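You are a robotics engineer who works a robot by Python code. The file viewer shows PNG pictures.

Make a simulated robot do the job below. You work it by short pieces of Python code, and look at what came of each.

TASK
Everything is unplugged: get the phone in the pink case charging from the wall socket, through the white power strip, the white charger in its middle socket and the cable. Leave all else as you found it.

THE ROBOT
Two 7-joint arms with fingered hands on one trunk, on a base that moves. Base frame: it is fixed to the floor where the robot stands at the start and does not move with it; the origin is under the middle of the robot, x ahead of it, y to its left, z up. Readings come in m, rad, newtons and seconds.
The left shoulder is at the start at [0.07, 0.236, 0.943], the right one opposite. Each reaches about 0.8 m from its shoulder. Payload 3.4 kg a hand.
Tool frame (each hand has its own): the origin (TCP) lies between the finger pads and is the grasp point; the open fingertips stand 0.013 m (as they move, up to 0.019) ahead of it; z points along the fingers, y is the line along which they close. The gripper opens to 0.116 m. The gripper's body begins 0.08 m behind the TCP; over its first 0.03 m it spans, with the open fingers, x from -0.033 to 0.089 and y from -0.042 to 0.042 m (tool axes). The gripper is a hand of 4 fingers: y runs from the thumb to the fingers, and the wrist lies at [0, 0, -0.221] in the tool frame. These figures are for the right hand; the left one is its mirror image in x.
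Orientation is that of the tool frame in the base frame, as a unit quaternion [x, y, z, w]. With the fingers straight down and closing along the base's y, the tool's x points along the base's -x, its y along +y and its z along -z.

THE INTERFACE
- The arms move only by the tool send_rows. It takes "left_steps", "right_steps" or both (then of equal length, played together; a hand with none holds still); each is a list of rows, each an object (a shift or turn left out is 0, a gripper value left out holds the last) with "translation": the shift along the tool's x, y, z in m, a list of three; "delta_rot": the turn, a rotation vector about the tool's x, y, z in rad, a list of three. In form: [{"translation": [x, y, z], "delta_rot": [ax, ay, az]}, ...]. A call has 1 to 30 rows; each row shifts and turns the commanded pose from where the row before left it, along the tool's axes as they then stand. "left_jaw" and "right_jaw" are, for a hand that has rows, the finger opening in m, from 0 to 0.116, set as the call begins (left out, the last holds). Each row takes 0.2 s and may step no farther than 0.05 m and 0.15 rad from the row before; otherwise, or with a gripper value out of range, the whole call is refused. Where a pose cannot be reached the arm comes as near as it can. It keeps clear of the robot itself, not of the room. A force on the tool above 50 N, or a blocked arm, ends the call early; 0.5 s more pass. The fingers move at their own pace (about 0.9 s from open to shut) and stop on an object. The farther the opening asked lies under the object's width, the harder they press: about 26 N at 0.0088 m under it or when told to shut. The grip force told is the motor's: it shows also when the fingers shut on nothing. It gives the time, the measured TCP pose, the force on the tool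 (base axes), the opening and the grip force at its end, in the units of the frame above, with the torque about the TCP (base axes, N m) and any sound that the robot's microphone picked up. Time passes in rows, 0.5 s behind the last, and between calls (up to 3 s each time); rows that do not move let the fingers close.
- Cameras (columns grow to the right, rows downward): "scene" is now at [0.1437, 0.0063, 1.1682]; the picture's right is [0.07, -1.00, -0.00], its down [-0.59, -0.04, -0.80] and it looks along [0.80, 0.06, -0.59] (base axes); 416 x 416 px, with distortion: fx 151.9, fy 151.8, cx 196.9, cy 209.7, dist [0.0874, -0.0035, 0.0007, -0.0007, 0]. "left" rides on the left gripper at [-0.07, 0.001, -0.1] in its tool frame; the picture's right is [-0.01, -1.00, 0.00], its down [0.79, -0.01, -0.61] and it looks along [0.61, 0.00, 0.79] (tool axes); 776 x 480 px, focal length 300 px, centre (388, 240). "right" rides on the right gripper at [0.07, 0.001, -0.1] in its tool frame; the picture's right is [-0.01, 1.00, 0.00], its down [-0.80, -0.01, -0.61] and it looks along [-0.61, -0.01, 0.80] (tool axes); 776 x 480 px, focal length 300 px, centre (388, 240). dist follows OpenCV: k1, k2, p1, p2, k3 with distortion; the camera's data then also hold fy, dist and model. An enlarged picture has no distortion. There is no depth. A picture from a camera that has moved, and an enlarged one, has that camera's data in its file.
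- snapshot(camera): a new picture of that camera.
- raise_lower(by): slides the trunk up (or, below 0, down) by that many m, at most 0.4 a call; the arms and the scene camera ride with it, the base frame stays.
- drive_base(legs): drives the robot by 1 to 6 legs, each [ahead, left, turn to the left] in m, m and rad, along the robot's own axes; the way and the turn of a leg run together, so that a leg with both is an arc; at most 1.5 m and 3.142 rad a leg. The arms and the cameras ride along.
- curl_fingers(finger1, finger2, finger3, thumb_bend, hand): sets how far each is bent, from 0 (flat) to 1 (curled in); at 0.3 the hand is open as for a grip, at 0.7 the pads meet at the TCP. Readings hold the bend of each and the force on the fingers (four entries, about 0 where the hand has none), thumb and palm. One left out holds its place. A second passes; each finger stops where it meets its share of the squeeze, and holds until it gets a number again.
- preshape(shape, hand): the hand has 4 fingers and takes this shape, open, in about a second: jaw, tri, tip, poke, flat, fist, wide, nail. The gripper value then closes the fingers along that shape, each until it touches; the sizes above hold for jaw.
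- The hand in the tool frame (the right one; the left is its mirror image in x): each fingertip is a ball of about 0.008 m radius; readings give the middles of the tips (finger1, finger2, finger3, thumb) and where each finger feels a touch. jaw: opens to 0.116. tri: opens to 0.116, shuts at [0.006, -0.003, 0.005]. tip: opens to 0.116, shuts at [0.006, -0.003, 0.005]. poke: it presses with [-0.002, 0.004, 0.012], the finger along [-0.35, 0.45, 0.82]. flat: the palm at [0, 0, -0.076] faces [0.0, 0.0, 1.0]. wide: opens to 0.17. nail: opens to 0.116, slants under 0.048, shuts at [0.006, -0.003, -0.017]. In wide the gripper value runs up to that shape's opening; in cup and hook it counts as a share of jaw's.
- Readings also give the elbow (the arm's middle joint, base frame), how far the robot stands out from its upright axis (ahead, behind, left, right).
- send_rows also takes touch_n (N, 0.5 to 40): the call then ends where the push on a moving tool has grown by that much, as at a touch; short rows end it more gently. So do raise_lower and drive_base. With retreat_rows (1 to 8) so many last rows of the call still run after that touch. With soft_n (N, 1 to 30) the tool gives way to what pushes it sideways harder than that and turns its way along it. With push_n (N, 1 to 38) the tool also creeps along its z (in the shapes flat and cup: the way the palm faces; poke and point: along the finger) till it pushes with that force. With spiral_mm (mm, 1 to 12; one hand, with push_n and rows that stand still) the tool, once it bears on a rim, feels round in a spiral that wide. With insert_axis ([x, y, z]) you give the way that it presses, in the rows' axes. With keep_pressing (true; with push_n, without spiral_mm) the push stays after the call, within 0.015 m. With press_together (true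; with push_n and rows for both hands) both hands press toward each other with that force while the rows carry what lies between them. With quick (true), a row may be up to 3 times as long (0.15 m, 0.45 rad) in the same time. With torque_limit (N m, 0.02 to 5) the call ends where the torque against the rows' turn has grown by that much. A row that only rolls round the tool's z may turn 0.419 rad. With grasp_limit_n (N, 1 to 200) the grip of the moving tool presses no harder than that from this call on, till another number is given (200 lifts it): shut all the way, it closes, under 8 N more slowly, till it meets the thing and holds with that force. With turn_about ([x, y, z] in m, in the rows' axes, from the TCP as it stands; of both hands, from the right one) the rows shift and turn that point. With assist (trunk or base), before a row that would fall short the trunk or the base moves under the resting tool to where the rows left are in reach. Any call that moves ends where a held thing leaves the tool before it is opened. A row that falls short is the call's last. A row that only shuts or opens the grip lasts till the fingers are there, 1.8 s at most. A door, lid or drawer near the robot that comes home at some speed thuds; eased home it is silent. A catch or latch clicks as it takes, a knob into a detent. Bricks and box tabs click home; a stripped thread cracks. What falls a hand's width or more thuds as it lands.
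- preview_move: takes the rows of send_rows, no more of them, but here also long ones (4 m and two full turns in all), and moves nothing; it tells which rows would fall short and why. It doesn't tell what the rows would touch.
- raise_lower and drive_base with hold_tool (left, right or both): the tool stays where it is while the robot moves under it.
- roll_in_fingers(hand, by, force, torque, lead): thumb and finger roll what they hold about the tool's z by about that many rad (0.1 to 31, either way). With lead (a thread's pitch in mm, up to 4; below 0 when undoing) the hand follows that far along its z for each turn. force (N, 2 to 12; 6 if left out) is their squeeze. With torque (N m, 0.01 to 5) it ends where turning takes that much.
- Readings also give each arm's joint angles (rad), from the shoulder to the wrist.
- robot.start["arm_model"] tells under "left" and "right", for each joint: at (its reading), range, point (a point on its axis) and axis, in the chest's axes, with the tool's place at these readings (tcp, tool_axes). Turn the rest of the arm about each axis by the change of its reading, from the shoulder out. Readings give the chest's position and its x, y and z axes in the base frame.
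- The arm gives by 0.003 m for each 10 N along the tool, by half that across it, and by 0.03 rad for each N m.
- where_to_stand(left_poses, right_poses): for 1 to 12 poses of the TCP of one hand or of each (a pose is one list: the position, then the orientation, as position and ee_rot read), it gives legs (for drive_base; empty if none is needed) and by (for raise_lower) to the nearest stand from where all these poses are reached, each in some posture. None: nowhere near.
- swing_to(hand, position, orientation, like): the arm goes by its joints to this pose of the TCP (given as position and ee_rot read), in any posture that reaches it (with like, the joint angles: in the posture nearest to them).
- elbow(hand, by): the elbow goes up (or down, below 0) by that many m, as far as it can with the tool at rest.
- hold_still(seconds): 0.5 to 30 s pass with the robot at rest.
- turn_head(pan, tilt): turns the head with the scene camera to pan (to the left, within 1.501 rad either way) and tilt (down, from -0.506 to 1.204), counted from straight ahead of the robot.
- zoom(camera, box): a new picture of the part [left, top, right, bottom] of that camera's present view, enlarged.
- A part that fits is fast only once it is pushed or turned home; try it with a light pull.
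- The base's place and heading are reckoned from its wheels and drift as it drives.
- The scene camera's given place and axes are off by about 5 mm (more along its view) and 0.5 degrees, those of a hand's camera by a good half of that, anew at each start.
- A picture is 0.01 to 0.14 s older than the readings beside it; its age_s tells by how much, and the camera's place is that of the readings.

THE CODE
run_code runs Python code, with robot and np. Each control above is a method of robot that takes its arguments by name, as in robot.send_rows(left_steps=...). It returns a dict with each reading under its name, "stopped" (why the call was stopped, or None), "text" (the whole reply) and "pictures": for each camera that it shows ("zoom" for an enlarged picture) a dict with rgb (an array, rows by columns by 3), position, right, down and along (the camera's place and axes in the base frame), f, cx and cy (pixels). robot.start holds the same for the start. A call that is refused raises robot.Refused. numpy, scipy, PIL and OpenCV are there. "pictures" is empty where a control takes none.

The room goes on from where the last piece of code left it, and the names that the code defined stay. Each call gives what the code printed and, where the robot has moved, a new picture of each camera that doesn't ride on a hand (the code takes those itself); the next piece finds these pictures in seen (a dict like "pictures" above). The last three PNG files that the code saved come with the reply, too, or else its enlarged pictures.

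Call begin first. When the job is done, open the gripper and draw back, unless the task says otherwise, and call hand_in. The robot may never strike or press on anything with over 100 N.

Request:
begin()

```text
The code runs in /workdir/runs/start0.
time_s: 0.0
left_position: [0.5392, 0.2137, 0.985]
left_ee_rot: [-0.001, 1.0, 0.0, -0.001]
left_force: [-0.6, 0.3, 0.7]
left_torque: [-0.03, -0.01, 0.03]
left_finger_gap: 0.1158
left_finger_force: 0.0
left_shape: jaw
left_bend: [0.3, 0.3, 0.3, 0.3]
left_finger forces: [0.0, 0.0, 0.0, 0.1, 0.0, 0.0]
left_fingertips: [[-0.0189, 0.0656, 0.0057], [0.019, 0.0659, 0.0049], [0.0195, -0.066, 0.0048], [-0.0189, -0.0661, 0.0043]]
left_joint angles: [2.096, 0.469, -1.588, 0.972, 1.85, -2.011, 2.133]
left_elbow: [0.2905, 0.3333, 1.0707]
right_position: [0.4977, -0.2025, 0.9172]
right_ee_rot: [0.0, 1.0, 0.0, 0.001]
right_force: [0.0, 0.5, 0.6]
right_torque: [0.0, -0.02, -0.03]
right_finger_gap: 0.1159
right_finger_force: 0.0
right_shape: jaw
right_bend: [0.3, 0.3, 0.3, 0.3]
right_finger forces: [0.1, 0.1, 0.0, 0.1, 0.1, 0.0]
right_fingertips: [[0.0195, 0.0665, 0.0053], [-0.0193, 0.0655, 0.0052], [-0.0187, -0.0654, 0.0043], [0.0187, -0.0654, 0.0056]]
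right_joint angles: [1.812, 0.679, -1.293, 1.461, 1.723, -2.011, -0.728]
right_elbow: [0.291, -0.3897, 1.0055]
trunk travel left (down, up): [-0.45, 0.49]
robot x, y, heading: [0.0023, 0.0001, -0.004]
stands out: [0.636, 0.263, 0.397, 0.459]
chest position: [0.0035, -0.0004, 0.9439]
chest axes: [[1.0, 0.0, -0.0032], [0.0, 1.0, 0.0001], [0.0032, -0.0001, 1.0]]
head pan, tilt: [0.072, 0.634]
at 0 s; pictures: scene
```

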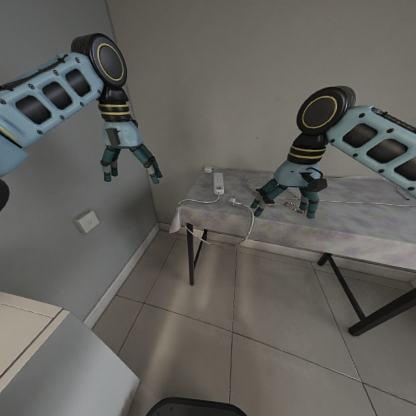

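```python
import numpy as np, cv2, json
from PIL import Image
print({k:v for k,v in robot.start.items() if k not in('pictures','text')})
def save(p,name,scale=1):
    im=Image.fromarray(p['rgb'])
    if scale!=1: im=im.resize((int(im.width*scale),int(im.height*scale)),Image.LANCZOS)
    im.save(name)
r=robot.zoom(camera='scene',box=[160,130,300,270]); save(r['pictures']['zoom'],'z1.png')
print({k:v for k,v in r['pictures']['zoom'].items() if k!='rgb'}, r['pictures']['zoom']['rgb'].shape)
r=robot.snapshot(camera='left'); save(r['pictures']['left'],'l.png')
r=robot.snapshot(camera='right'); save(r['pictures']['right'],'r.png')
```

```text
{'stopped': None, 'time_s': 0.0, 'left_position': [0.5392, 0.2137, 0.985], 'left_ee_rot': [-0.001, 1.0, 0.0, -0.001], 'left_force': [-0.6, 0.3, 0.7], 'left_torque': [-0.03, -0.01, 0.03], 'left_finger_gap': 0.1158, 'left_finger_force': 0.0, 'left_shape': 'jaw', 'left_bend': [0.3, 0.3, 0.3, 0.3], 'left_finger forces': [0.0, 0.0, 0.0, 0.1, 0.0, 0.0], 'left_fingertips': [[-0.0189, 0.0656, 0.0057], [0.019, 0.0659, 0.0049], [0.0195, -0.066, 0.0048], [-0.0189, -0.0661, 0.0043]], 'left_joint angles': [2.096, 0.469, -1.588, 0.972, 1.85, -2.011, 2.133], 'left_elbow': [0.2905, 0.3333, 1.0707], 'right_position': [0.4977, -0.2025, 0.9172], 'right_ee_rot': [0.0, 1.0, 0.0, 0.001], 'right_force': [0.0, 0.5, 0.6], 'right_torque': [0.0, -0.02, -0.03], 'right_finger_gap': 0.1159, 'right_finger_force': 0.0, 'right_shape': 'jaw', 'right_bend': [0.3, 0.3, 0.3, 0.3], 'right_finger forces': [0.1, 0.1, 0.0, 0.1, 0.1, 0.0], 'right_fingertips': [[0.0195, 0.0665, 0.0053], [-0.0193, 0.0655, 0.0052], [-0.0187, -0.0654, 0.0043], [0.0187, -0.0654, 0.0056]], 'right_joint angles': [1.812, 0.679, -1.293, 1.461, 1.723, -2.011, -0.728], 'right_elbow': [0.291, -0.3897, 1.0055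], 'trunk travel left (down, up)': [-0.45, 0.49], 'robot x, y, heading': [0.0023, 0.0001, -0.004], 'stands out': [0.636, 0.263, 0.397, 0.459], 'chest position': [0.0035, -0.0004, 0.9439], 'chest axes': [[1.0, 0.0, -0.0032], [0.0, 1.0, 0.0001], [0.0032, -0.0001, 1.0]], 'head pan, tilt': [0.072, 0.634], 'arm_model': {'left': {'at': [2.09614, 0.47037, -1.5879, 0.97232, 1.84953, -2.01114, 2.13262], 'range': [[-1.15192, 2.96706], [-0.40143, 2.56563], [-2.56563, 2.56563], [0.03491, 2.51327], [-2.86234, 2.86234], [-2.00713, 2.00713], [-3.00197, 3.00197]], 'point': [[0.0669, 0.1693, 0.0003], [0.0669, 0.2362, 0.0003], [0.1301, 0.2734, 0.0372], [0.2889, 0.3346, 0.1294], [0.3749, 0.313, 0.1783], [0.5326, 0.2137, 0.267], [0.5329, 0.2137, 0.212]], 'axis': [[0.0, -1.0, 0.0001], [-0.5043, 0.0001, 0.8635], [-0.7698, -0.4532, -0.4495], [0.4976, 0.0151, -0.8673], [-0.764, 0.4811, -0.4299], [-0.5318, -0.8469, -0.0027], [-0.0049, 0.0, 1.0]], 'slides': [False, False, False, False, False, False, False], 'tcp': [0.5337, 0.2137, 0.0456], 'tool_axes': [[-1.0, -0.0011, -0.0049], [-0.0011, 1.0, 0.0], [0.0049, 0.0, -1.0]]}, 'right': {'at': [1.81113, 0.67893, -1.29311, 1.46171, 1.72334, -2.01132, -0.72798], 'range': [[-1.15192, 2.96706], [-0.40143, 2.56563], [-2.56563, 2.56563], [0.03491, 2.51327], [-2.86234, 2.86234], [-2.00713, 2.00713], [-3.00197, 3.00197]], 'point': [[0.0669, -0.1691, 0.0003], [0.0669, -0.236, 0.0003], [0.1289, -0.2875, 0.0157], [0.2884, -0.3863, 0.0635], [0.3665, -0.3409, 0.1093], [0.4902, -0.2015, 0.1979], [0.4905, -0.2015, 0.1429]], 'axis': [[0.0, -1.0, 0.0001], [0.2411, -0.0001, -0.9705], [0.7552, -0.628, 0.1877], [-0.399, -0.2132, 0.8918], [0.5992, 0.6756, 0.4296], [0.7467, -0.6652, 0.0047], [0.0057, -0.0005, -1.0]], 'slides': [False, False, False, False, False, False, False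], 'tcp': [0.4914, -0.2016, -0.0235], 'tool_axes': [[-1.0, -0.0003, -0.0057], [-0.0003, 1.0, -0.0005], [0.0057, -0.0005, -1.0]]}}}
{'position': array([0.1437, 0.0063, 1.1682]), 'right': array([ 7.200e-02, -9.974e-01, -3.000e-04]), 'down': array([-0.5928, -0.0425, -0.8042]), 'along': array([ 0.8021,  0.0581, -0.5943]), 'f': 460.9, 'cx': 112.5, 'cy': 236.1, 'age_s': 0.029} (416, 416, 3)
at 0 s; pictures: z1.png, l.png, r.png
```

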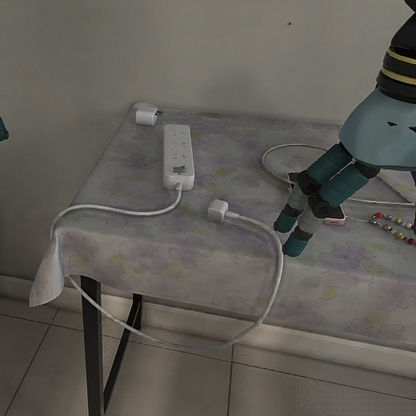

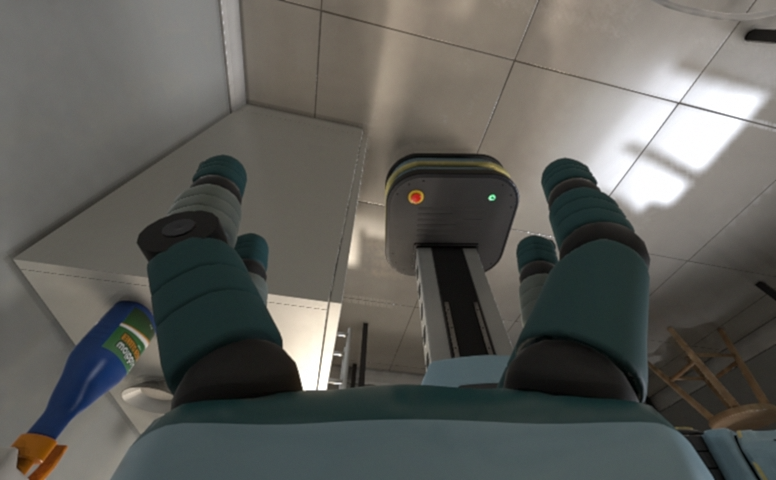

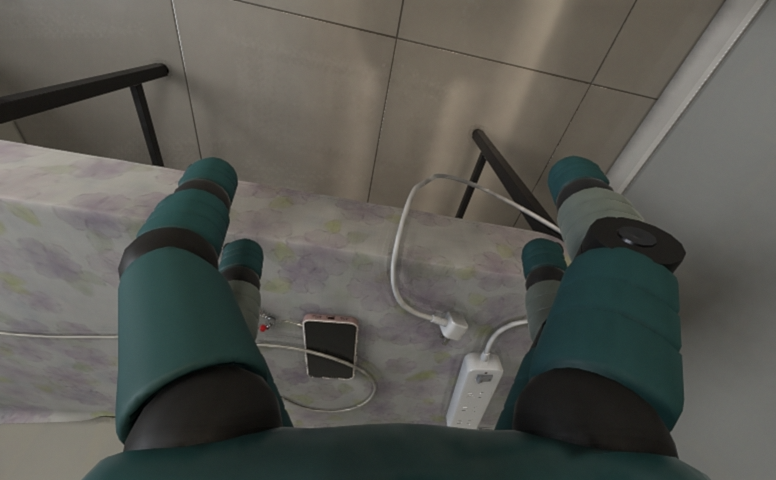

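```python
r=robot.zoom(camera='scene',box=[55,190,115,250]); save(r['pictures']['zoom'],'z1.png',2)
r=robot.zoom(camera='scene',box=[180,155,250,225]); save(r['pictures']['zoom'],'z2.png',2)
r=robot.zoom(camera='right',box=[240,260,540,440]); save(r['pictures']['zoom'],'z3.png')
print(r['pictures']['zoom']['rgb'].shape)
```

```text
(480, 776, 3)
at 0 s; pictures: z1.png, z2.png, z3.png
```

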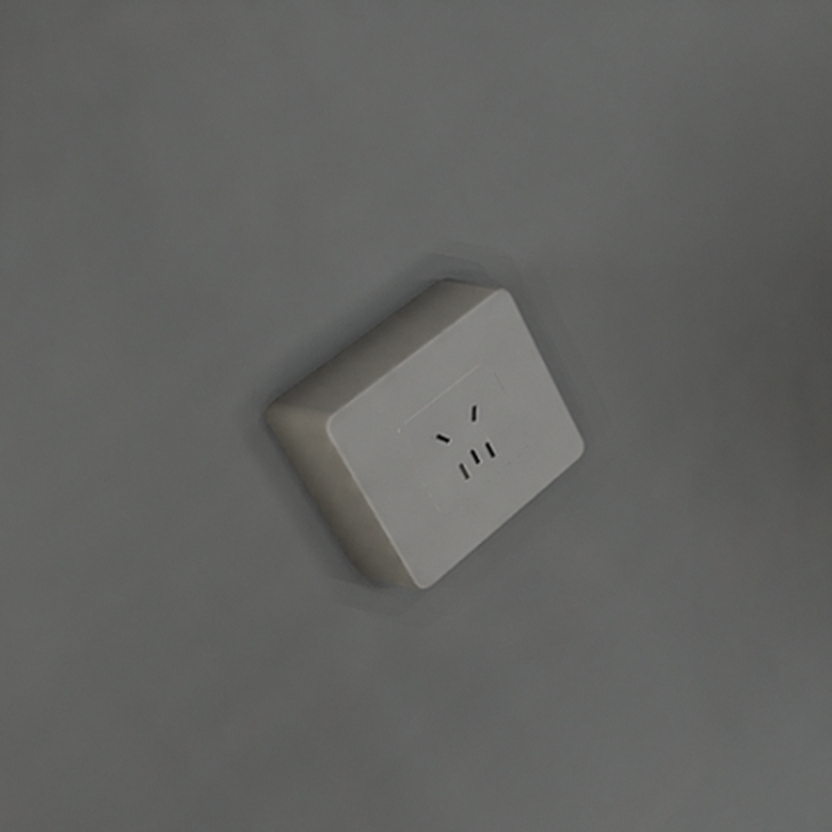

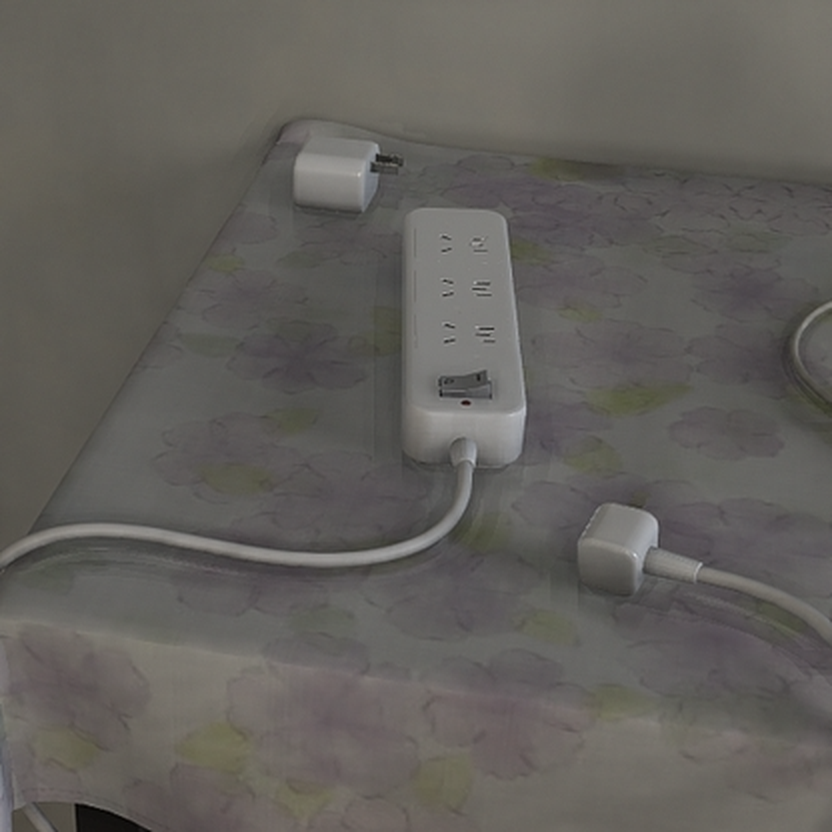

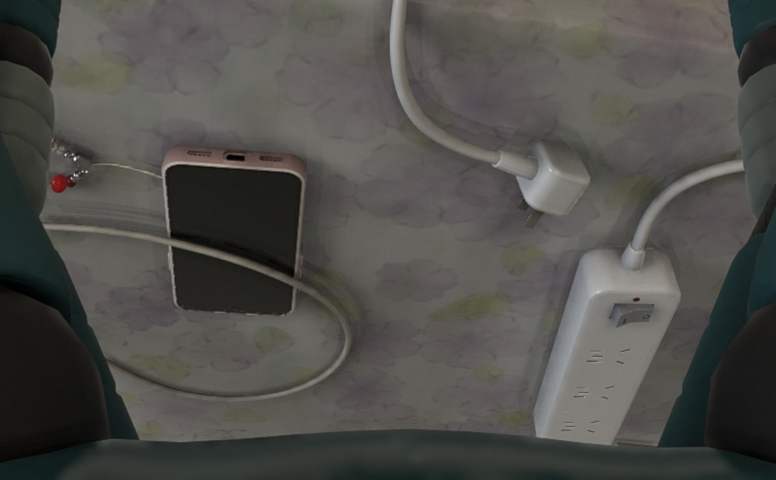

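```python
P={}
def keep(r,name,cam='scene'):
    P[name]=r['pictures'][cam]; return P[name]
P['s0']=robot.start['pictures']['scene']
print({k:v for k,v in P['s0'].items() if k!='rgb'})
P['r0']=robot.snapshot(camera='right')['pictures']['right']
P['sock0']=robot.zoom(camera='scene',box=[55,190,115,250])['pictures']['zoom']
P['tab0']=robot.zoom(camera='scene',box=[180,155,250,225])['pictures']['zoom']
r=robot.turn_head(pan=-0.7,tilt=0.6); print(r['text']); 
r=robot.snapshot(camera='scene'); save(keep(r,'sR'),'a.png',2)
r=robot.turn_head(pan=0.9,tilt=0.6);
r=robot.snapshot(camera='scene'); save(keep(r,'sL'),'b.png',2)
```

```text
{'position': array([0.1437, 0.0063, 1.1682]), 'right': array([ 7.200e-02, -9.974e-01, -3.000e-04]), 'down': array([-0.5928, -0.0425, -0.8042]), 'along': array([ 0.8021,  0.0581, -0.5943]), 'f': 151.9, 'cx': 196.9, 'cy': 209.7, 'fy': 151.8, 'dist': array([ 0.0874, -0.0035,  0.0007, -0.0007,  0.    ]), 'model': 'radial', 'age_s': 0.029}
time_s: 1.5
left_position: [0.5389, 0.2136, 0.985]
left_ee_rot: [-0.001, 1.0, 0.0, -0.002]
left_force: [-1.1, 0.8, -0.3]
left_torque: [-0.01, -0.02, 0.0]
left_finger_gap: 0.1158
left_finger_force: 0.1
left_shape: jaw
left_bend: [0.3, 0.3, 0.3, 0.3]
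left_finger forces: [0.1, 0.1, 0.1, 0.1, 0.0, 0.0]
left_fingertips: [[-0.0189, 0.0656, 0.0057], [0.019, 0.0659, 0.0049], [0.0195, -0.066, 0.0048], [-0.0189, -0.0661, 0.0043]]
left_joint angles: [2.096, 0.471, -1.587, 0.974, 1.85, -2.012, 2.133]
left_elbow: [0.2933, 0.3334, 1.0714]
right_position: [0.4979, -0.2026, 0.9171]
right_ee_rot: [0.0, 1.0, 0.0, 0.0]
right_force: [-0.4, 0.2, -0.3]
right_torque: [0.01, 0.01, -0.01]
right_finger_gap: 0.1159
right_finger_force: 0.0
right_shape: jaw
right_bend: [0.3, 0.3, 0.3, 0.3]
right_finger forces: [0.0, 0.1, 0.1, 0.1, 0.0, 0.0]
right_fingertips: [[0.0195, 0.0665, 0.0053], [-0.0193, 0.0655, 0.0052], [-0.0187, -0.0654, 0.0043], [0.0187, -0.0654, 0.0056]]
right_joint angles: [1.81, 0.679, -1.293, 1.459, 1.723, -2.012, -0.73]
right_elbow: [0.291, -0.3897, 1.0055]
trunk travel left (down, up): [-0.45, 0.49]
robot x, y, heading: [0.0023, 0.0001, -0.004]
stands out: [0.636, 0.263, 0.397, 0.459]
chest position: [0.0035, -0.0004, 0.9439]
chest axes: [[1.0, 0.0, -0.0032], [0.0, 1.0, 0.0001], [0.0032, -0.0001, 1.0]]
head pan, tilt: [-0.7, 0.602]
at 4 s; pictures: scene, a.png, b.png
```

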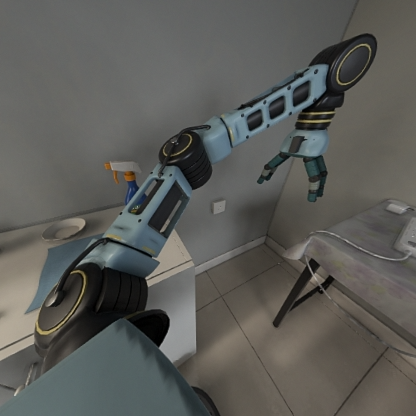

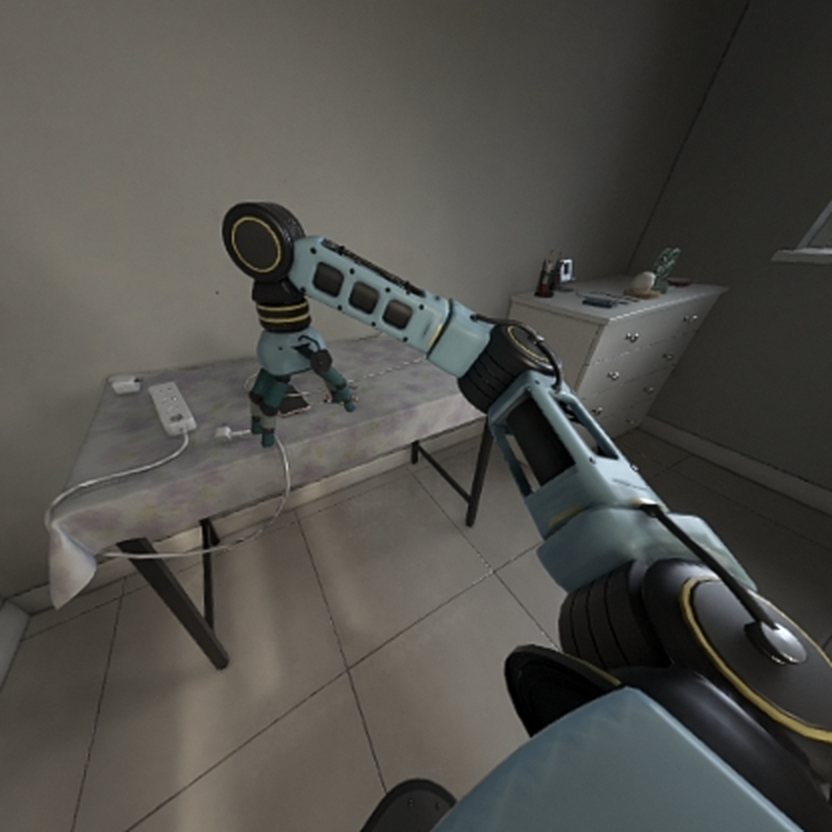

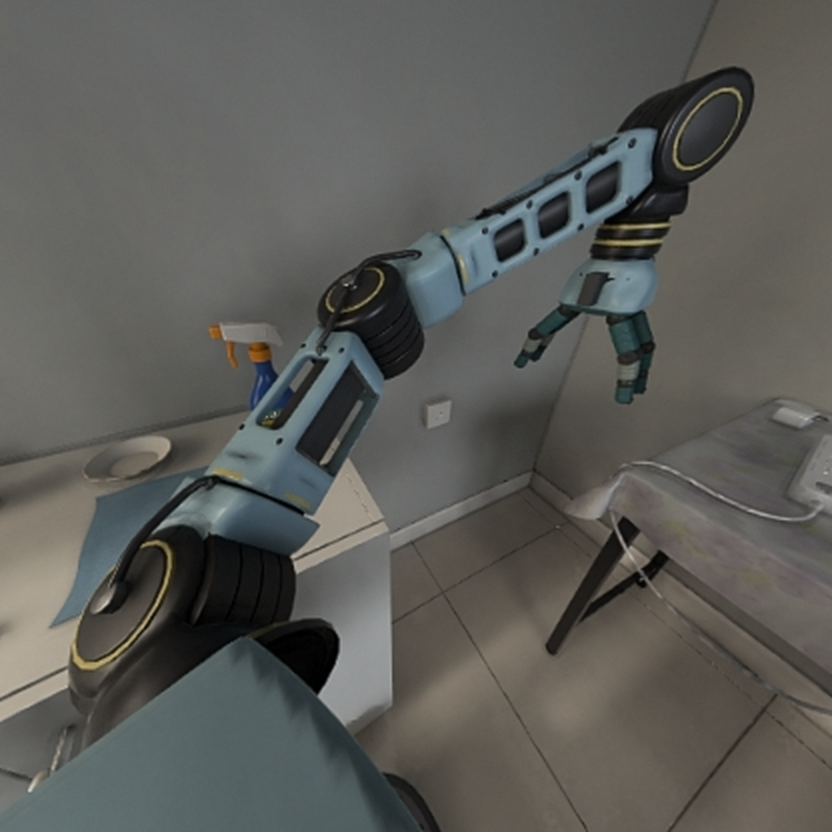

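```python
from scipy.spatial.transform import Rotation as Rot
def ray(p,u,v):
    f=p['f']; fy=p.get('fy',f)
    if 'dist' in p and p['dist'] is not None:
        K=np.array([[f,0,p['cx']],[0,fy,p['cy']],[0,0,1.]])
        x,y=cv2.undistortPointsIter(np.array([[[u,v]]],float),K,np.array(p['dist'],float),None,None,(3,100,1e-9))[0,0]
    else: x,y=(u-p['cx'])/f,(v-p['cy'])/fy
    d=np.array(p['along'])+x*np.array(p['right'])+y*np.array(p['down'])
    return np.array(p['position']),d/np.linalg.norm(d)
def onz(p,u,v,z):
    o,d=ray(p,u,v); return o+d*(z-o[2])/d[2]
def onplane(p,u,v,p0,n):
    o,d=ray(p,u,v); return o+d*np.dot(np.array(p0)-o,n)/np.dot(d,n)
def tri(*obs):
    A=np.zeros((3,3));b=np.zeros(3);R=[]
    for p,u,v in obs:
        o,d=ray(p,u,v);M=np.eye(3)-np.outer(d,d);A+=M;b+=M@o;R.append((o,M))
    X=np.linalg.solve(A,b)
    return X,[round(float(np.linalg.norm(M@(X-o))),4) for o,M in R]
def proj(p,X):
    d=np.array(X)-p['position']; z=d@p['along']; x=d@p['right']/z; y=d@p['down']/z
    if 'dist' in p and p['dist'] is not None:
        k1,k2,p1,p2,k3=p['dist']; r2=x*x+y*y; s=1+k1*r2+k2*r2**2+k3*r2**3
        x,y=x*s+2*p1*x*y+p2*(r2+2*x*x), y*s+p1*(r2+2*y*y)+2*p2*x*y
    return np.array([p['cx']+p['f']*x,p['cy']+p.get('fy',p['f'])*y])
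np.set_printoptions(precision=4,suppress=True)
P['rz0']=robot.zoom(camera='right',box=[240,260,540,440])['pictures']['zoom']
# LED
print('led',tri((P['tab0'],466/2,403/2),(P['rz0'],637,299)))
print('plug boot end',tri((P['tab0'],698/2,572/2),(P['rz0'],498,159)))
# floor
for n,(u,v) in dict(corner=(159,229),legL=(191,285),legR=(353,333),wallbase=(88,330),cab=(139,380),backbase=(330,262)).items(): print(n,onz(P['s0'],u,v,0))
for n,(u,v) in dict(corner=(530,486),legL=(552,652),wallbase=(395,548),cab=(392,708),cab2=(350,740),backbase=(830,730)).items(): print(n,onz(P['sL'],u/2,v/2,0))
for n,(u,v) in dict(legL=(222,666),legR=(470,525),legRb=(415,462),legLb=(210,625)).items(): print(n,onz(P['sR'],u/2,v/2,0))
print(ray(P['sock0'],470/2,445/2))
```

```text
led (array([ 0.8599, -0.0585,  0.7792]), [0.0007, 0.0007])
plug boot end (array([ 0.7514, -0.146 ,  0.7653]), [0.0005, 0.0005])
corner [1.335  0.5096 0.    ]
legL [0.7505 0.0955 0.    ]
legR [ 0.5761 -0.8784  0.    ]
wallbase [0.4613 0.6848 0.    ]
cab [0.286  0.3036 0.    ]
backbase [ 1.06   -1.0555  0.    ]
corner [1.3337 0.5051 0.    ]
legL [0.7551 0.093  0.    ]
wallbase [0.5815 0.6598 0.    ]
cab [0.2831 0.3003 0.    ]
cab2 [0.1631 0.3242 0.    ]
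backbase [ 1.1663 -0.3835  0.    ]
legL [0.7507 0.0862 0.    ]
legR [ 0.5652 -0.879   0.    ]
legRb [ 1.0195 -0.9722  0.    ]
legLb [0.8922 0.087  0.    ]
(array([0.1437, 0.0063, 1.1682]), array([ 0.5847,  0.6017, -0.5441]))
at 4 s; pictures: 016_zoom.png
```

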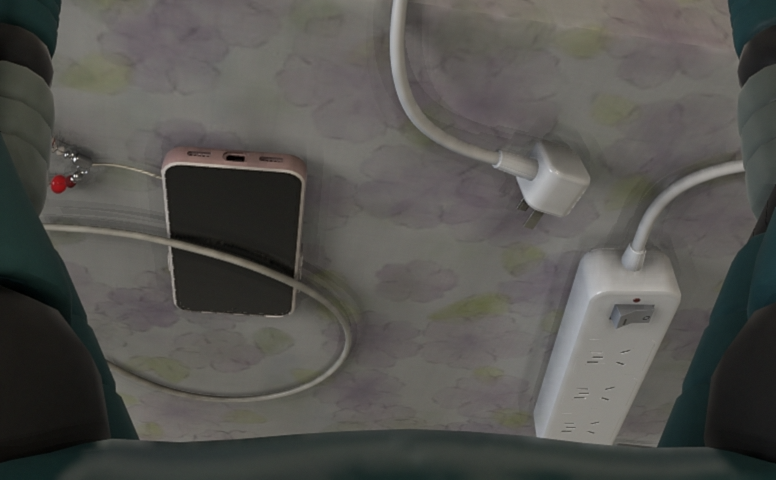

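```python
S={}
def upd(r):
    global S
    if 'left_position' in r: S=r
    if r.get('stopped'): print('STOPPED:',r['stopped'])
    return r
def brief(r=None,h=None):
    r=r or S
    for k in (['left','right'] if h is None else [h]):
        print(k,'p',r[k+'_position'],'q',r[k+'_ee_rot'],'F',r[k+'_force'],'T',r[k+'_torque'],'gap',r[k+'_finger_gap'],'gf',r[k+'_finger_force'],'j',r[k+'_joint angles'])
    print('t',r['time_s'],'base',r['robot x, y, heading'],'chest',r['chest position'])
def extra(r):
    ls=[l for l in r['text'].split('\n') if not any(l.startswith(k) for k in ('time_s','left_','right_','trunk travel','robot x','stands out','chest ','head pan'))]
    if ls: print('  >>',' | '.join(ls))
r=upd(robot.raise_lower(by=0.27)); extra(r)
r=upd(robot.drive_base(legs=[[0.05,-0.2,-0.193]])); extra(r); brief()
r=upd(robot.turn_head(pan=0.0,tilt=0.75))
r=robot.snapshot(camera='scene'); save(keep(r,'s1'),'a.png',2)
r=robot.snapshot(camera='right'); save(keep(r,'r1','right'),'b.png',1.5)
```

```text
left p [0.6029, -0.0963, 1.255] q [0.098, 0.995, 0.0, -0.001] F [-0.4, 0.3, -0.2] T [-0.04, -0.02, -0.02] gap 0.1158 gf 0.1 j [2.101, 0.464, -1.588, 0.962, 1.852, -2.018, 2.129]
right p [0.4805, -0.4966, 1.1869] q [0.099, 0.995, 0.0, 0.0] F [-0.4, -0.6, 0.1] T [-0.01, 0.01, 0.03] gap 0.1159 gf 0.1 j [1.812, 0.675, -1.286, 1.456, 1.723, -2.021, -0.728]
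t 9.8 base [0.0315, -0.2061, -0.193] chest [0.0344, -0.202, 1.2106]
at 11 s; pictures: scene, a.png, b.png
```

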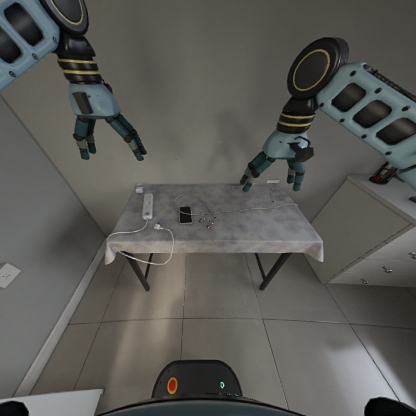

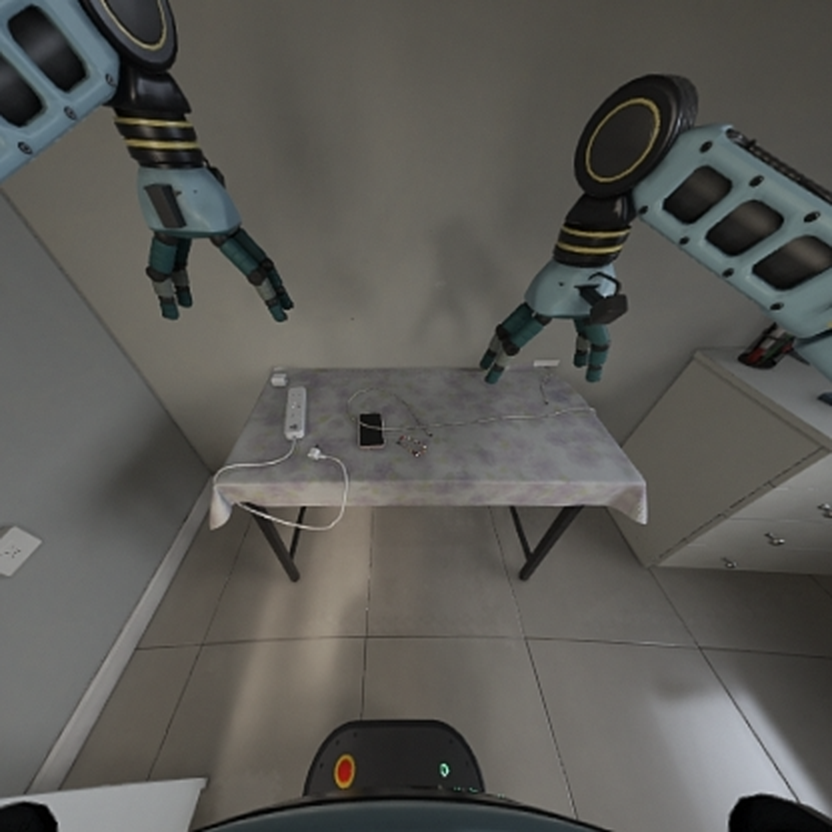

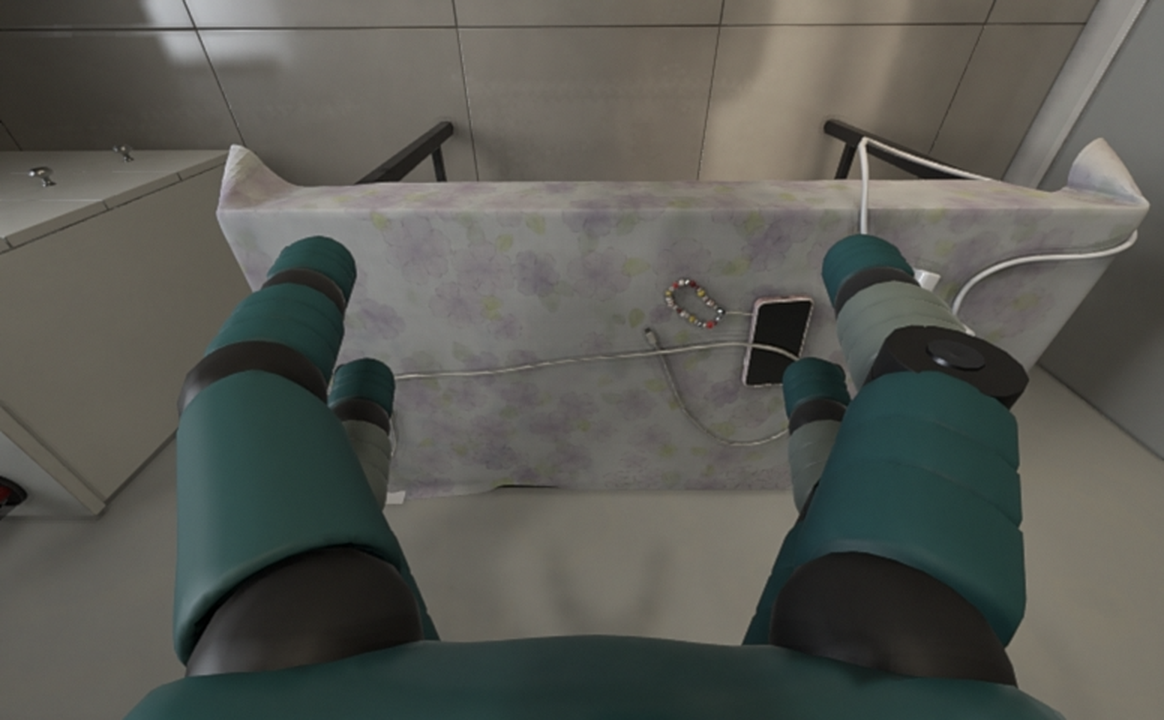

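```python
def zoom(cam,box,name,fn=None,scale=None):
    p=robot.zoom(camera=cam,box=[int(round(b)) for b in box])['pictures']['zoom']; P[name]=p
    if fn: save(p,fn,scale or (2 if cam=='scene' else 1.5))
    return p
zoom('scene',[240,165,310,235],'z1','a.png')
zoom('scene',[165,175,235,245],'z2','b.png')
zoom('scene',[115,175,185,245],'z3','c.png')
```

```text
at 11 s; pictures: a.png, b.png, c.png
```

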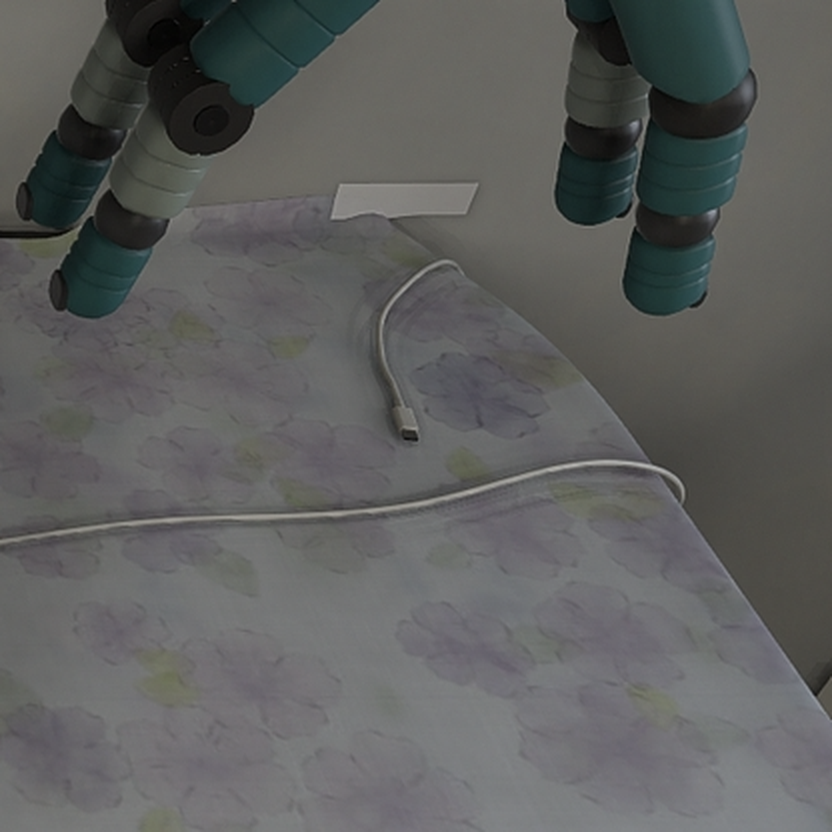

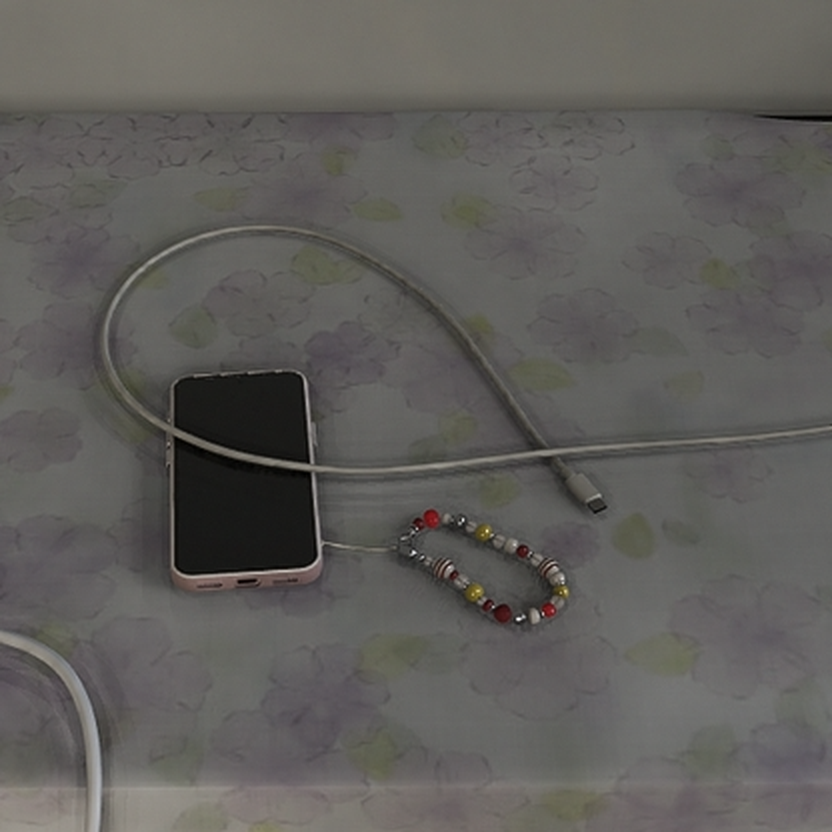

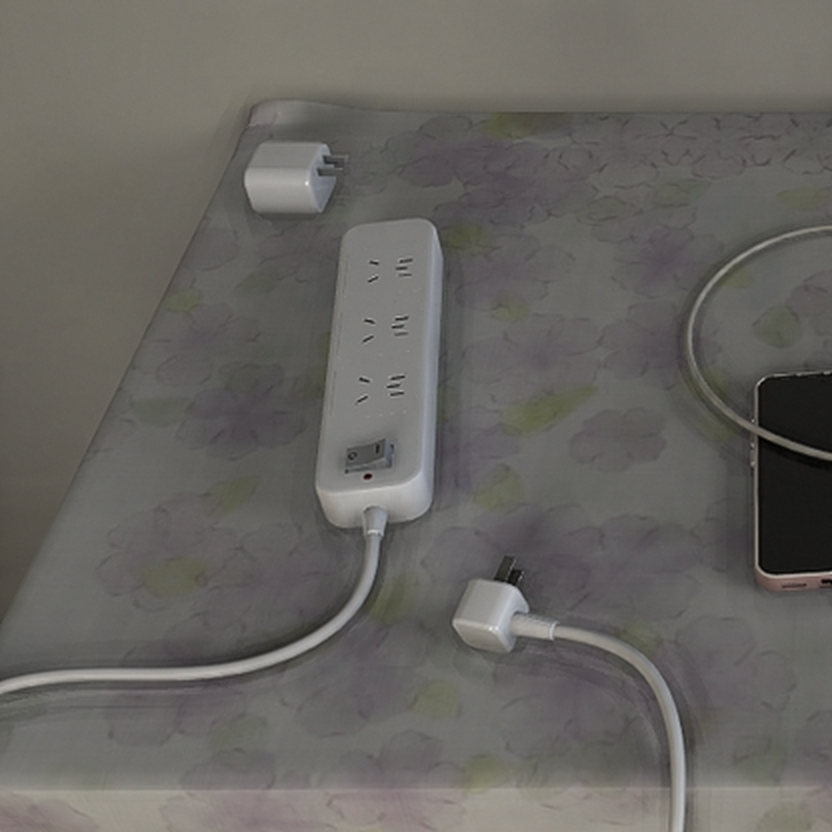

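```python
a=onz(P['s1'],215/2,481/2,0.75); b=onz(P['s1'],645/2,481/2,0.75); print(a,b,np.arctan2(*(a-b)[[0,1]]))
a=onz(P['s1'],140/2,648/2,0); b=onz(P['s1'],690/2,648/2,0); print(a,b,np.arctan2(*(a-b)[[0,1]]))
TH=-0.197
RW=Rot.from_euler('z',TH).as_matrix()   # room->base
def W(*x): return RW@np.array(x[0] if len(x)==1 else x,float)
def U(x): return RW.T@np.array(x,float)
def pz(n,u,v,z,s=2): return U(onz(P[n],u/s,v/s,z))
print('FL',pz('s1',215,481,.75),'FR',pz('s1',645,481,.75),'BL',pz('z3',250,110,.75),'BR',pz('z1',380,210,.75))
print('charger',pz('z3',290,160,.78),'strip mid',pz('z3',400,325,.78),'led',pz('z3',368,477,.78),'plug',pz('z3',490,600,.78))
print('phone port',pz('z2',248,582,.756),'usb1',pz('z2',585,490,.754),'usb2',pz('z1',405,420,.754))
print('base front',pz('s1',395,722,.25),pz('s1',395,722,.3),pz('s1',395,722,.2))
print('cord low', U(tri((P['s1'],325/2,528/2),(P['r1'],864/1.5,140/1.5))[0]))
print('robot',U([*S['robot x, y, heading'][:2],0]))
r=robot.snapshot(camera='left'); save(keep(r,'l1','left'),'b.png',1.5)
```

```text
[0.7347 0.132  0.75  ] [ 0.5233 -0.9544  0.75  ] 0.19213307649151115
[0.6498 0.6115 0.    ] [ 0.2711 -1.3372  0.    ] 0.19192795069456936
FL [0.6946 0.2733 0.75  ] FR [ 0.7    -0.8335  0.75  ] BL [1.2201 0.2806 0.75  ] BR [ 1.2407 -0.7699  0.75  ]
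charger [1.1211 0.2196 0.78  ] strip mid [0.9663 0.1173 0.78  ] led [0.8493 0.1066 0.78  ] plug [0.7684 0.0301 0.78  ]
phone port [ 0.801 -0.127  0.756] usb1 [ 0.8662 -0.2977  0.754 ] usb2 [ 1.018  -0.7057  0.754 ]
base front [ 0.2914 -0.1955  0.25  ] [ 0.2879 -0.1954  0.3   ] [ 0.2948 -0.1957  0.2   ]
cord low [0.6409 0.0051 0.5931]
robot [ 0.0712 -0.1959  0.    ]
at 11 s; pictures: b.png
```

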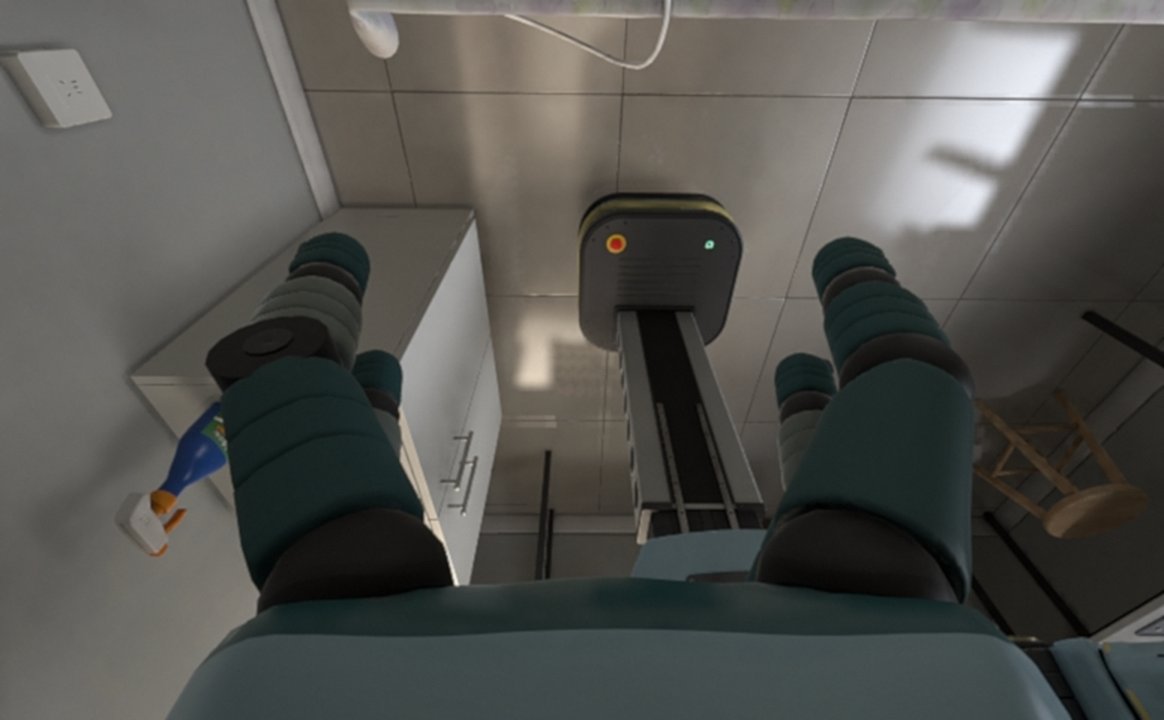

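```python
TH=-0.192
RW=Rot.from_euler('z',TH).as_matrix()
from scipy.optimize import least_squares
AM=robot.start['arm_model']
def fk(h,q,allp=False):
    m=AM[h]; R=np.eye(3); t=np.zeros(3); pts=[]
    for i in range(7):
        a=np.array(m['axis'][i]); a/=np.linalg.norm(a); p=np.array(m['point'][i])
        pts.append(R@p+t)
        Ri=Rot.from_rotvec(a*(q[i]-m['at'][i])).as_matrix()
        t=R@(p-Ri@p)+t; R=R@Ri
    T=np.array(m['tool_axes']).T
    out=(R@np.array(m['tcp'])+t, R@T)
    return out+(np.array(pts),) if allp else out
def chest(r=None):
    r=r or S
    return np.array(r['chest position']),np.array(r['chest axes']).T
def pose(h,r=None):
    "TCP pose in room axes"
    r=r or S
    return U(r[h+'_position']), RW.T@Rot.from_quat(r[h+'_ee_rot']).as_matrix()
for h in ('left','right'):
    c,C=chest(); p,R=fk(h,S[h+'_joint angles']); print(c+C@p,S[h+'_position'])
    print(fk(h,np.zeros(7),True))
def unit(v): v=np.array(v,float); return v/np.linalg.norm(v)
def frame(z,y):
    z=unit(z); y=np.array(y,float); y=unit(y-z*(y@z)); return np.column_stack([np.cross(y,z),y,z])
def quatW(R): return Rot.from_matrix(RW@R).as_quat().tolist()
def mkrows(p0,R0,p1,R1,dl=0.03,da=0.1,n=None):
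    rv=Rot.from_matrix(R0.T@R1).as_rotvec()
    n=n or max(1,int(np.ceil(max(np.linalg.norm(p1-p0)/dl,np.linalg.norm(rv)/da))))
    rows=[];R=R0.copy()
    for i in range(n):
        rows.append({'translation':(R.T@(p1-p0)/n).tolist(),'delta_rot':(rv/n).tolist()})
        R=R@Rot.from_rotvec(rv/n).as_matrix()
    return rows
def send(h,rows,jaw=None,**kw):
    k={h+'_steps':rows}
    if jaw is not None: k[h+'_jaw']=float(jaw)
    r=upd(robot.send_rows(**k,**kw)); extra(r); return r
def st(h):
    p,R=pose(h); print(h,'p',p,'z',R[:,2].round(3),'y',R[:,1].round(3),'F',U(S[h+'_force']).round(1),'T',U(S[h+'_torque']).round(2),'gap',S[h+'_finger_gap'],'gf',S[h+'_finger_force'],'ff',S[h+'_finger forces'],'j',S[h+'_joint angles'])
def goto(h,p=None,R=None,dl=0.03,da=0.1,jaw=None,quiet=False,**kw):
    p0,R0=pose(h); p=p0 if p is None else np.array(p,float); R=R0 if R is None else R
    rows=mkrows(p0,R0,p,R,dl,da)
    for i in range(0,len(rows),30):
        r=send(h,rows[i:i+30],jaw,**kw)
        if r['stopped']: break
    p1,R1=pose(h)
    if not quiet: st(h); print('   err',(p1-p).round(4),Rot.from_matrix(R1@R.T).as_rotvec().round(3))
    return r
def rel(h,d,dl=0.01,**kw):
    p0,R0=pose(h); d=np.array(d,float); n=max(1,int(np.ceil(np.linalg.norm(d)/dl)))
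    r=send(h,[{'translation':(R0.T@d/n).tolist()}]*n,**kw); st(h); return r
def prev(h,p,R):
    p0,R0=pose(h); r=robot.preview_move(**{h+'_steps':mkrows(p0,R0,np.array(p,float),R,0.1,0.3)}); print(r['text'])
def ik(h,p,R,base=None,q0=None,n=8,verbose=True):
    "base=(u,v,yaw,zchest) in room axes; returns solutions with margins"
    if base is None:
        c,C=chest(); c=U(c); C=RW.T@C
    else: c=np.array([base[0],base[1],base[3]]); C=Rot.from_euler('z',base[2]).as_matrix()
    pl=C.T@(np.array(p)-c); Rl=C.T@R
    rg=np.array(AM[h]['range']); lo,hi=rg[:,0],rg[:,1]; mid=(lo+hi)/2; half=(hi-lo)/2
    def f(q):
        a,b=fk(h,q); return np.r_[(a-pl)*10,Rot.from_matrix(b@Rl.T).as_rotvec()*3,0.05*((q-mid)/half)**3]
    sols=[]; rng=np.random.default_rng(0)
    for k in range(n):
        qs=np.clip(np.array(q0 if q0 is not None else S[h+'_joint angles']),lo+.01,hi-.01) if k==0 else mid+half*rng.uniform(-.8,.8,7)
        s=least_squares(f,qs,bounds=(lo,hi),max_nfev=60); e=np.linalg.norm(s.fun[:6])
        if e<0.03 and not any(np.abs(s.x-o[1]).max()<0.3 for o in sols):
            sols.append((np.minimum(s.x-lo,hi-s.x).min(),s.x,c+C@fk(h,s.x,True)[2][3]))
    if verbose:
        for m,q,e in sols: print('  margin %.2f'%m,q.round(2),'elbow',e.round(2))
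        if not sols: print('  none')
    return sols
def base_uv(): 
    b=S['robot x, y, heading']; return np.r_[U([b[0],b[1],0])[:2],b[2]-TH,S['chest position'][2]]
def drive_to(u,v,yaw=0,**kw):
    b=base_uv(); d=np.array([u,v])-b[:2]; c,s=np.cos(b[2]),np.sin(b[2])
    legs=[]
    if np.linalg.norm(d)>0.003: legs.append([c*d[0]+s*d[1],-s*d[0]+c*d[1],0])
    if abs(yaw-b[2])>0.01: legs.append([0,0,yaw-b[2]])
    r=upd(robot.drive_base(legs=[[float(x) for x in l] for l in legs],**kw)); extra(r); print('base',base_uv()); return r
def snap(cam,name,fn=None,scale=None):
    p=robot.snapshot(camera=cam)['pictures'][cam]; P[name]=p
    if cam!='scene': p['tcp']=pose(cam)
    if fn: save(p,fn,scale or (2 if cam=='scene' else 1.5))
    return p
def zat(cam,X,name,fn=None,k=5,scale=None):
    "zoom k times on room point X"
    p=robot.snapshot(camera=cam)['pictures'][cam]; u,v=proj(p,W(X)); H,Wd=p['rgb'].shape[:2]
    w,h=Wd/k/2,H/k/2; u=np.clip(u,w,Wd-w); v=np.clip(v,h,H-h)
    z=zoom(cam,[u-w,v-h,u+w,v+h],name,fn,scale)
    if cam!='scene': z['tcp']=pose(cam)
    return z
DOWN_R=frame([0,0,-1],[0,1,0]); DOWN_L=frame([0,0,-1],[0,-1,0])
print(base_uv())
```

```text
[ 0.5988 -0.0979  1.2567] [0.6025, -0.098, 1.2548]
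(array([ 0.0695,  0.236 , -0.7981]), array([[ 0.    ,  1.    ,  0.0034],
       [ 1.    , -0.    , -0.0003],
       [-0.0003,  0.0034, -1.    ]]), array([[ 0.0669,  0.1693,  0.0003],
       [ 0.0669,  0.2362,  0.0003],
       [ 0.0672,  0.2362, -0.0818],
       [ 0.0964,  0.2362, -0.2731],
       [ 0.0681,  0.2361, -0.3703],
       [ 0.0688,  0.2361, -0.5767],
       [ 0.069 ,  0.2361, -0.6317]]))
[ 0.4762 -0.4965  1.1874] [0.4811, -0.498, 1.1855]
(array([ 0.0694, -0.2361, -0.7981]), array([[-0.0001,  1.    ,  0.0031],
       [ 1.    ,  0.0001, -0.0001],
       [-0.0001,  0.0031, -1.    ]]), array([[ 0.0669, -0.1691,  0.0003],
       [ 0.0669, -0.236 ,  0.0003],
       [ 0.0671, -0.236 , -0.0817],
       [ 0.0964, -0.2361, -0.2731],
       [ 0.0681, -0.2361, -0.3704],
       [ 0.0687, -0.2362, -0.5767],
       [ 0.0689, -0.2362, -0.6317]]))
[ 0.0702 -0.1963 -0.001   1.21  ]
at 11 s; pictures: none, as the robot has not moved
```

```python
ik('left',[0.5,0.04,1.1],DOWN_L)
ik('right',[0.5,-0.40,1.1],DOWN_R)
goto('right',[0.5,-0.40,1.08],DOWN_R)
goto('left',[0.5,0.04,1.1])
prev('left',[0.5,0.04,1.1],Rot.from_euler('z',-1.57).as_matrix()@pose('left')[1])
```

```text
margin 0.31 [ 2.    1.02 -1.73  1.93  1.86 -1.69 -0.66] elbow [0.29 0.26 1.28]
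  margin 0.35 [ 2.08  1.01 -1.82  1.93 -1.25  1.66  2.47] elbow [0.29 0.26 1.29]
  margin 0.25 [-0.57  2.31  0.72  1.93 -1.    1.37  2.34] elbow [0.27 0.23 1.37]
  margin 0.34 [ 2.01  0.94 -1.73  1.92  1.88 -1.67 -0.6 ] elbow [ 0.31 -0.63  1.28]
  margin 0.39 [ 2.1   0.92 -1.84  1.92 -1.22  1.62  2.52] elbow [ 0.3  -0.63  1.3 ]
  margin 0.19 [-0.64  2.37  0.81  1.92 -0.99  1.37  2.4 ] elbow [ 0.28 -0.6   1.37]
  >> right joints allow a turn about the tool's z of: [3.491, -2.443]
right p [ 0.4972 -0.4018  1.08  ] z [-0.002 -0.    -1.   ] y [ 0.  1. -0.] F [-0.1 -0.1 -0.1] T [-0.01 -0.02  0.04] gap 0.1159 gf 0.1 ff [0.0, 0.0, 0.1, 0.1, 0.1, 0.0] j [1.817, 0.97, -1.553, 1.965, 1.782, -1.717, -0.564]
   err [-0.0028 -0.0018  0.    ] [-0.     0.002 -0.   ]
  >> left joints allow a turn about the tool's z of: [5.411, -0.524]
left p [0.4986 0.0389 1.1013] z [-0.002 -0.    -1.   ] y [ 0.004  1.    -0.   ] F [-1.  -0.4 -0.3] T [ 0.04 -0.02 -0.01] gap 0.1158 gf 0.1 ff [0.0, 0.0, 0.1, 0.0, 0.0, 0.1] j [2.07, 1.023, -1.791, 1.948, 1.885, -1.672, 2.484]
   err [-0.0014 -0.0011  0.0013] [0. 0. 0.]
every row is in reach
left fingertips at the last pose, as now bent (base frame): [[0.56, -0.086, 1.095], [0.567, -0.049, 1.095], [0.438, -0.023, 1.095], [0.43, -0.061, 1.095]]
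at 16 s; pictures: scene
```

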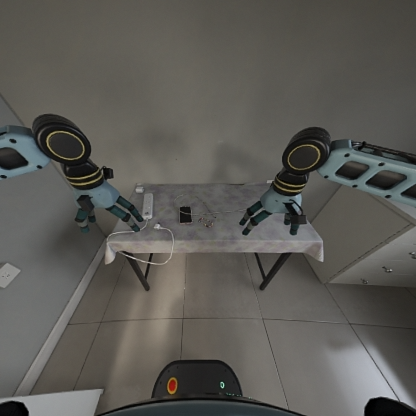

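```python
send('left',[{'delta_rot':[0,0,np.pi/12]}]*12); st('left')
drive_to(0.36,-0.10)
upd(robot.turn_head(pan=0.0,tilt=0.9))
st('left');st('right')
snap('left','l2','a.png'); snap('right','r2','b.png'); snap('scene','s2','c.png');
```

```text
>> left joints allow a turn about the tool's z of: [2.269, -3.665]
left p [0.4976 0.0402 1.103 ] z [-0.004 -0.    -1.   ] y [-0.006 -1.     0.   ] F [-0.7 -0.3  0. ] T [0.02 0.   0.05] gap 0.1158 gf 0.0 ff [0.0, 0.1, 0.0, 0.0, 0.0, 0.0] j [1.897, 1.031, -1.59, 1.939, 1.826, -1.754, -0.642]
base [ 0.3562 -0.0957 -0.001   1.2098]
left p [0.7891 0.1364 1.1013] z [-0.006  0.001 -1.   ] y [ 0.002 -1.    -0.001] F [-0.6  0.6  0.5] T [ 0.03 -0.    0.  ] gap 0.1158 gf 0.0 ff [0.0, 0.1, 0.0, 0.0, 0.0, 0.1] j [1.897, 1.031, -1.59, 1.939, 1.826, -1.754, -0.641]
right p [ 0.7886 -0.3043  1.08  ] z [ 0.    -0.002 -1.   ] y [-0.008  1.    -0.002] F [ 0.5 -0.2  0. ] T [-0.01  0.01  0.01] gap 0.1159 gf 0.1 ff [0.1, 0.0, 0.0, 0.1, 0.0, 0.1] j [1.812, 0.967, -1.555, 1.962, 1.778, -1.717, -0.567]
at 22 s; pictures: scene, a.png, b.png, c.png
```

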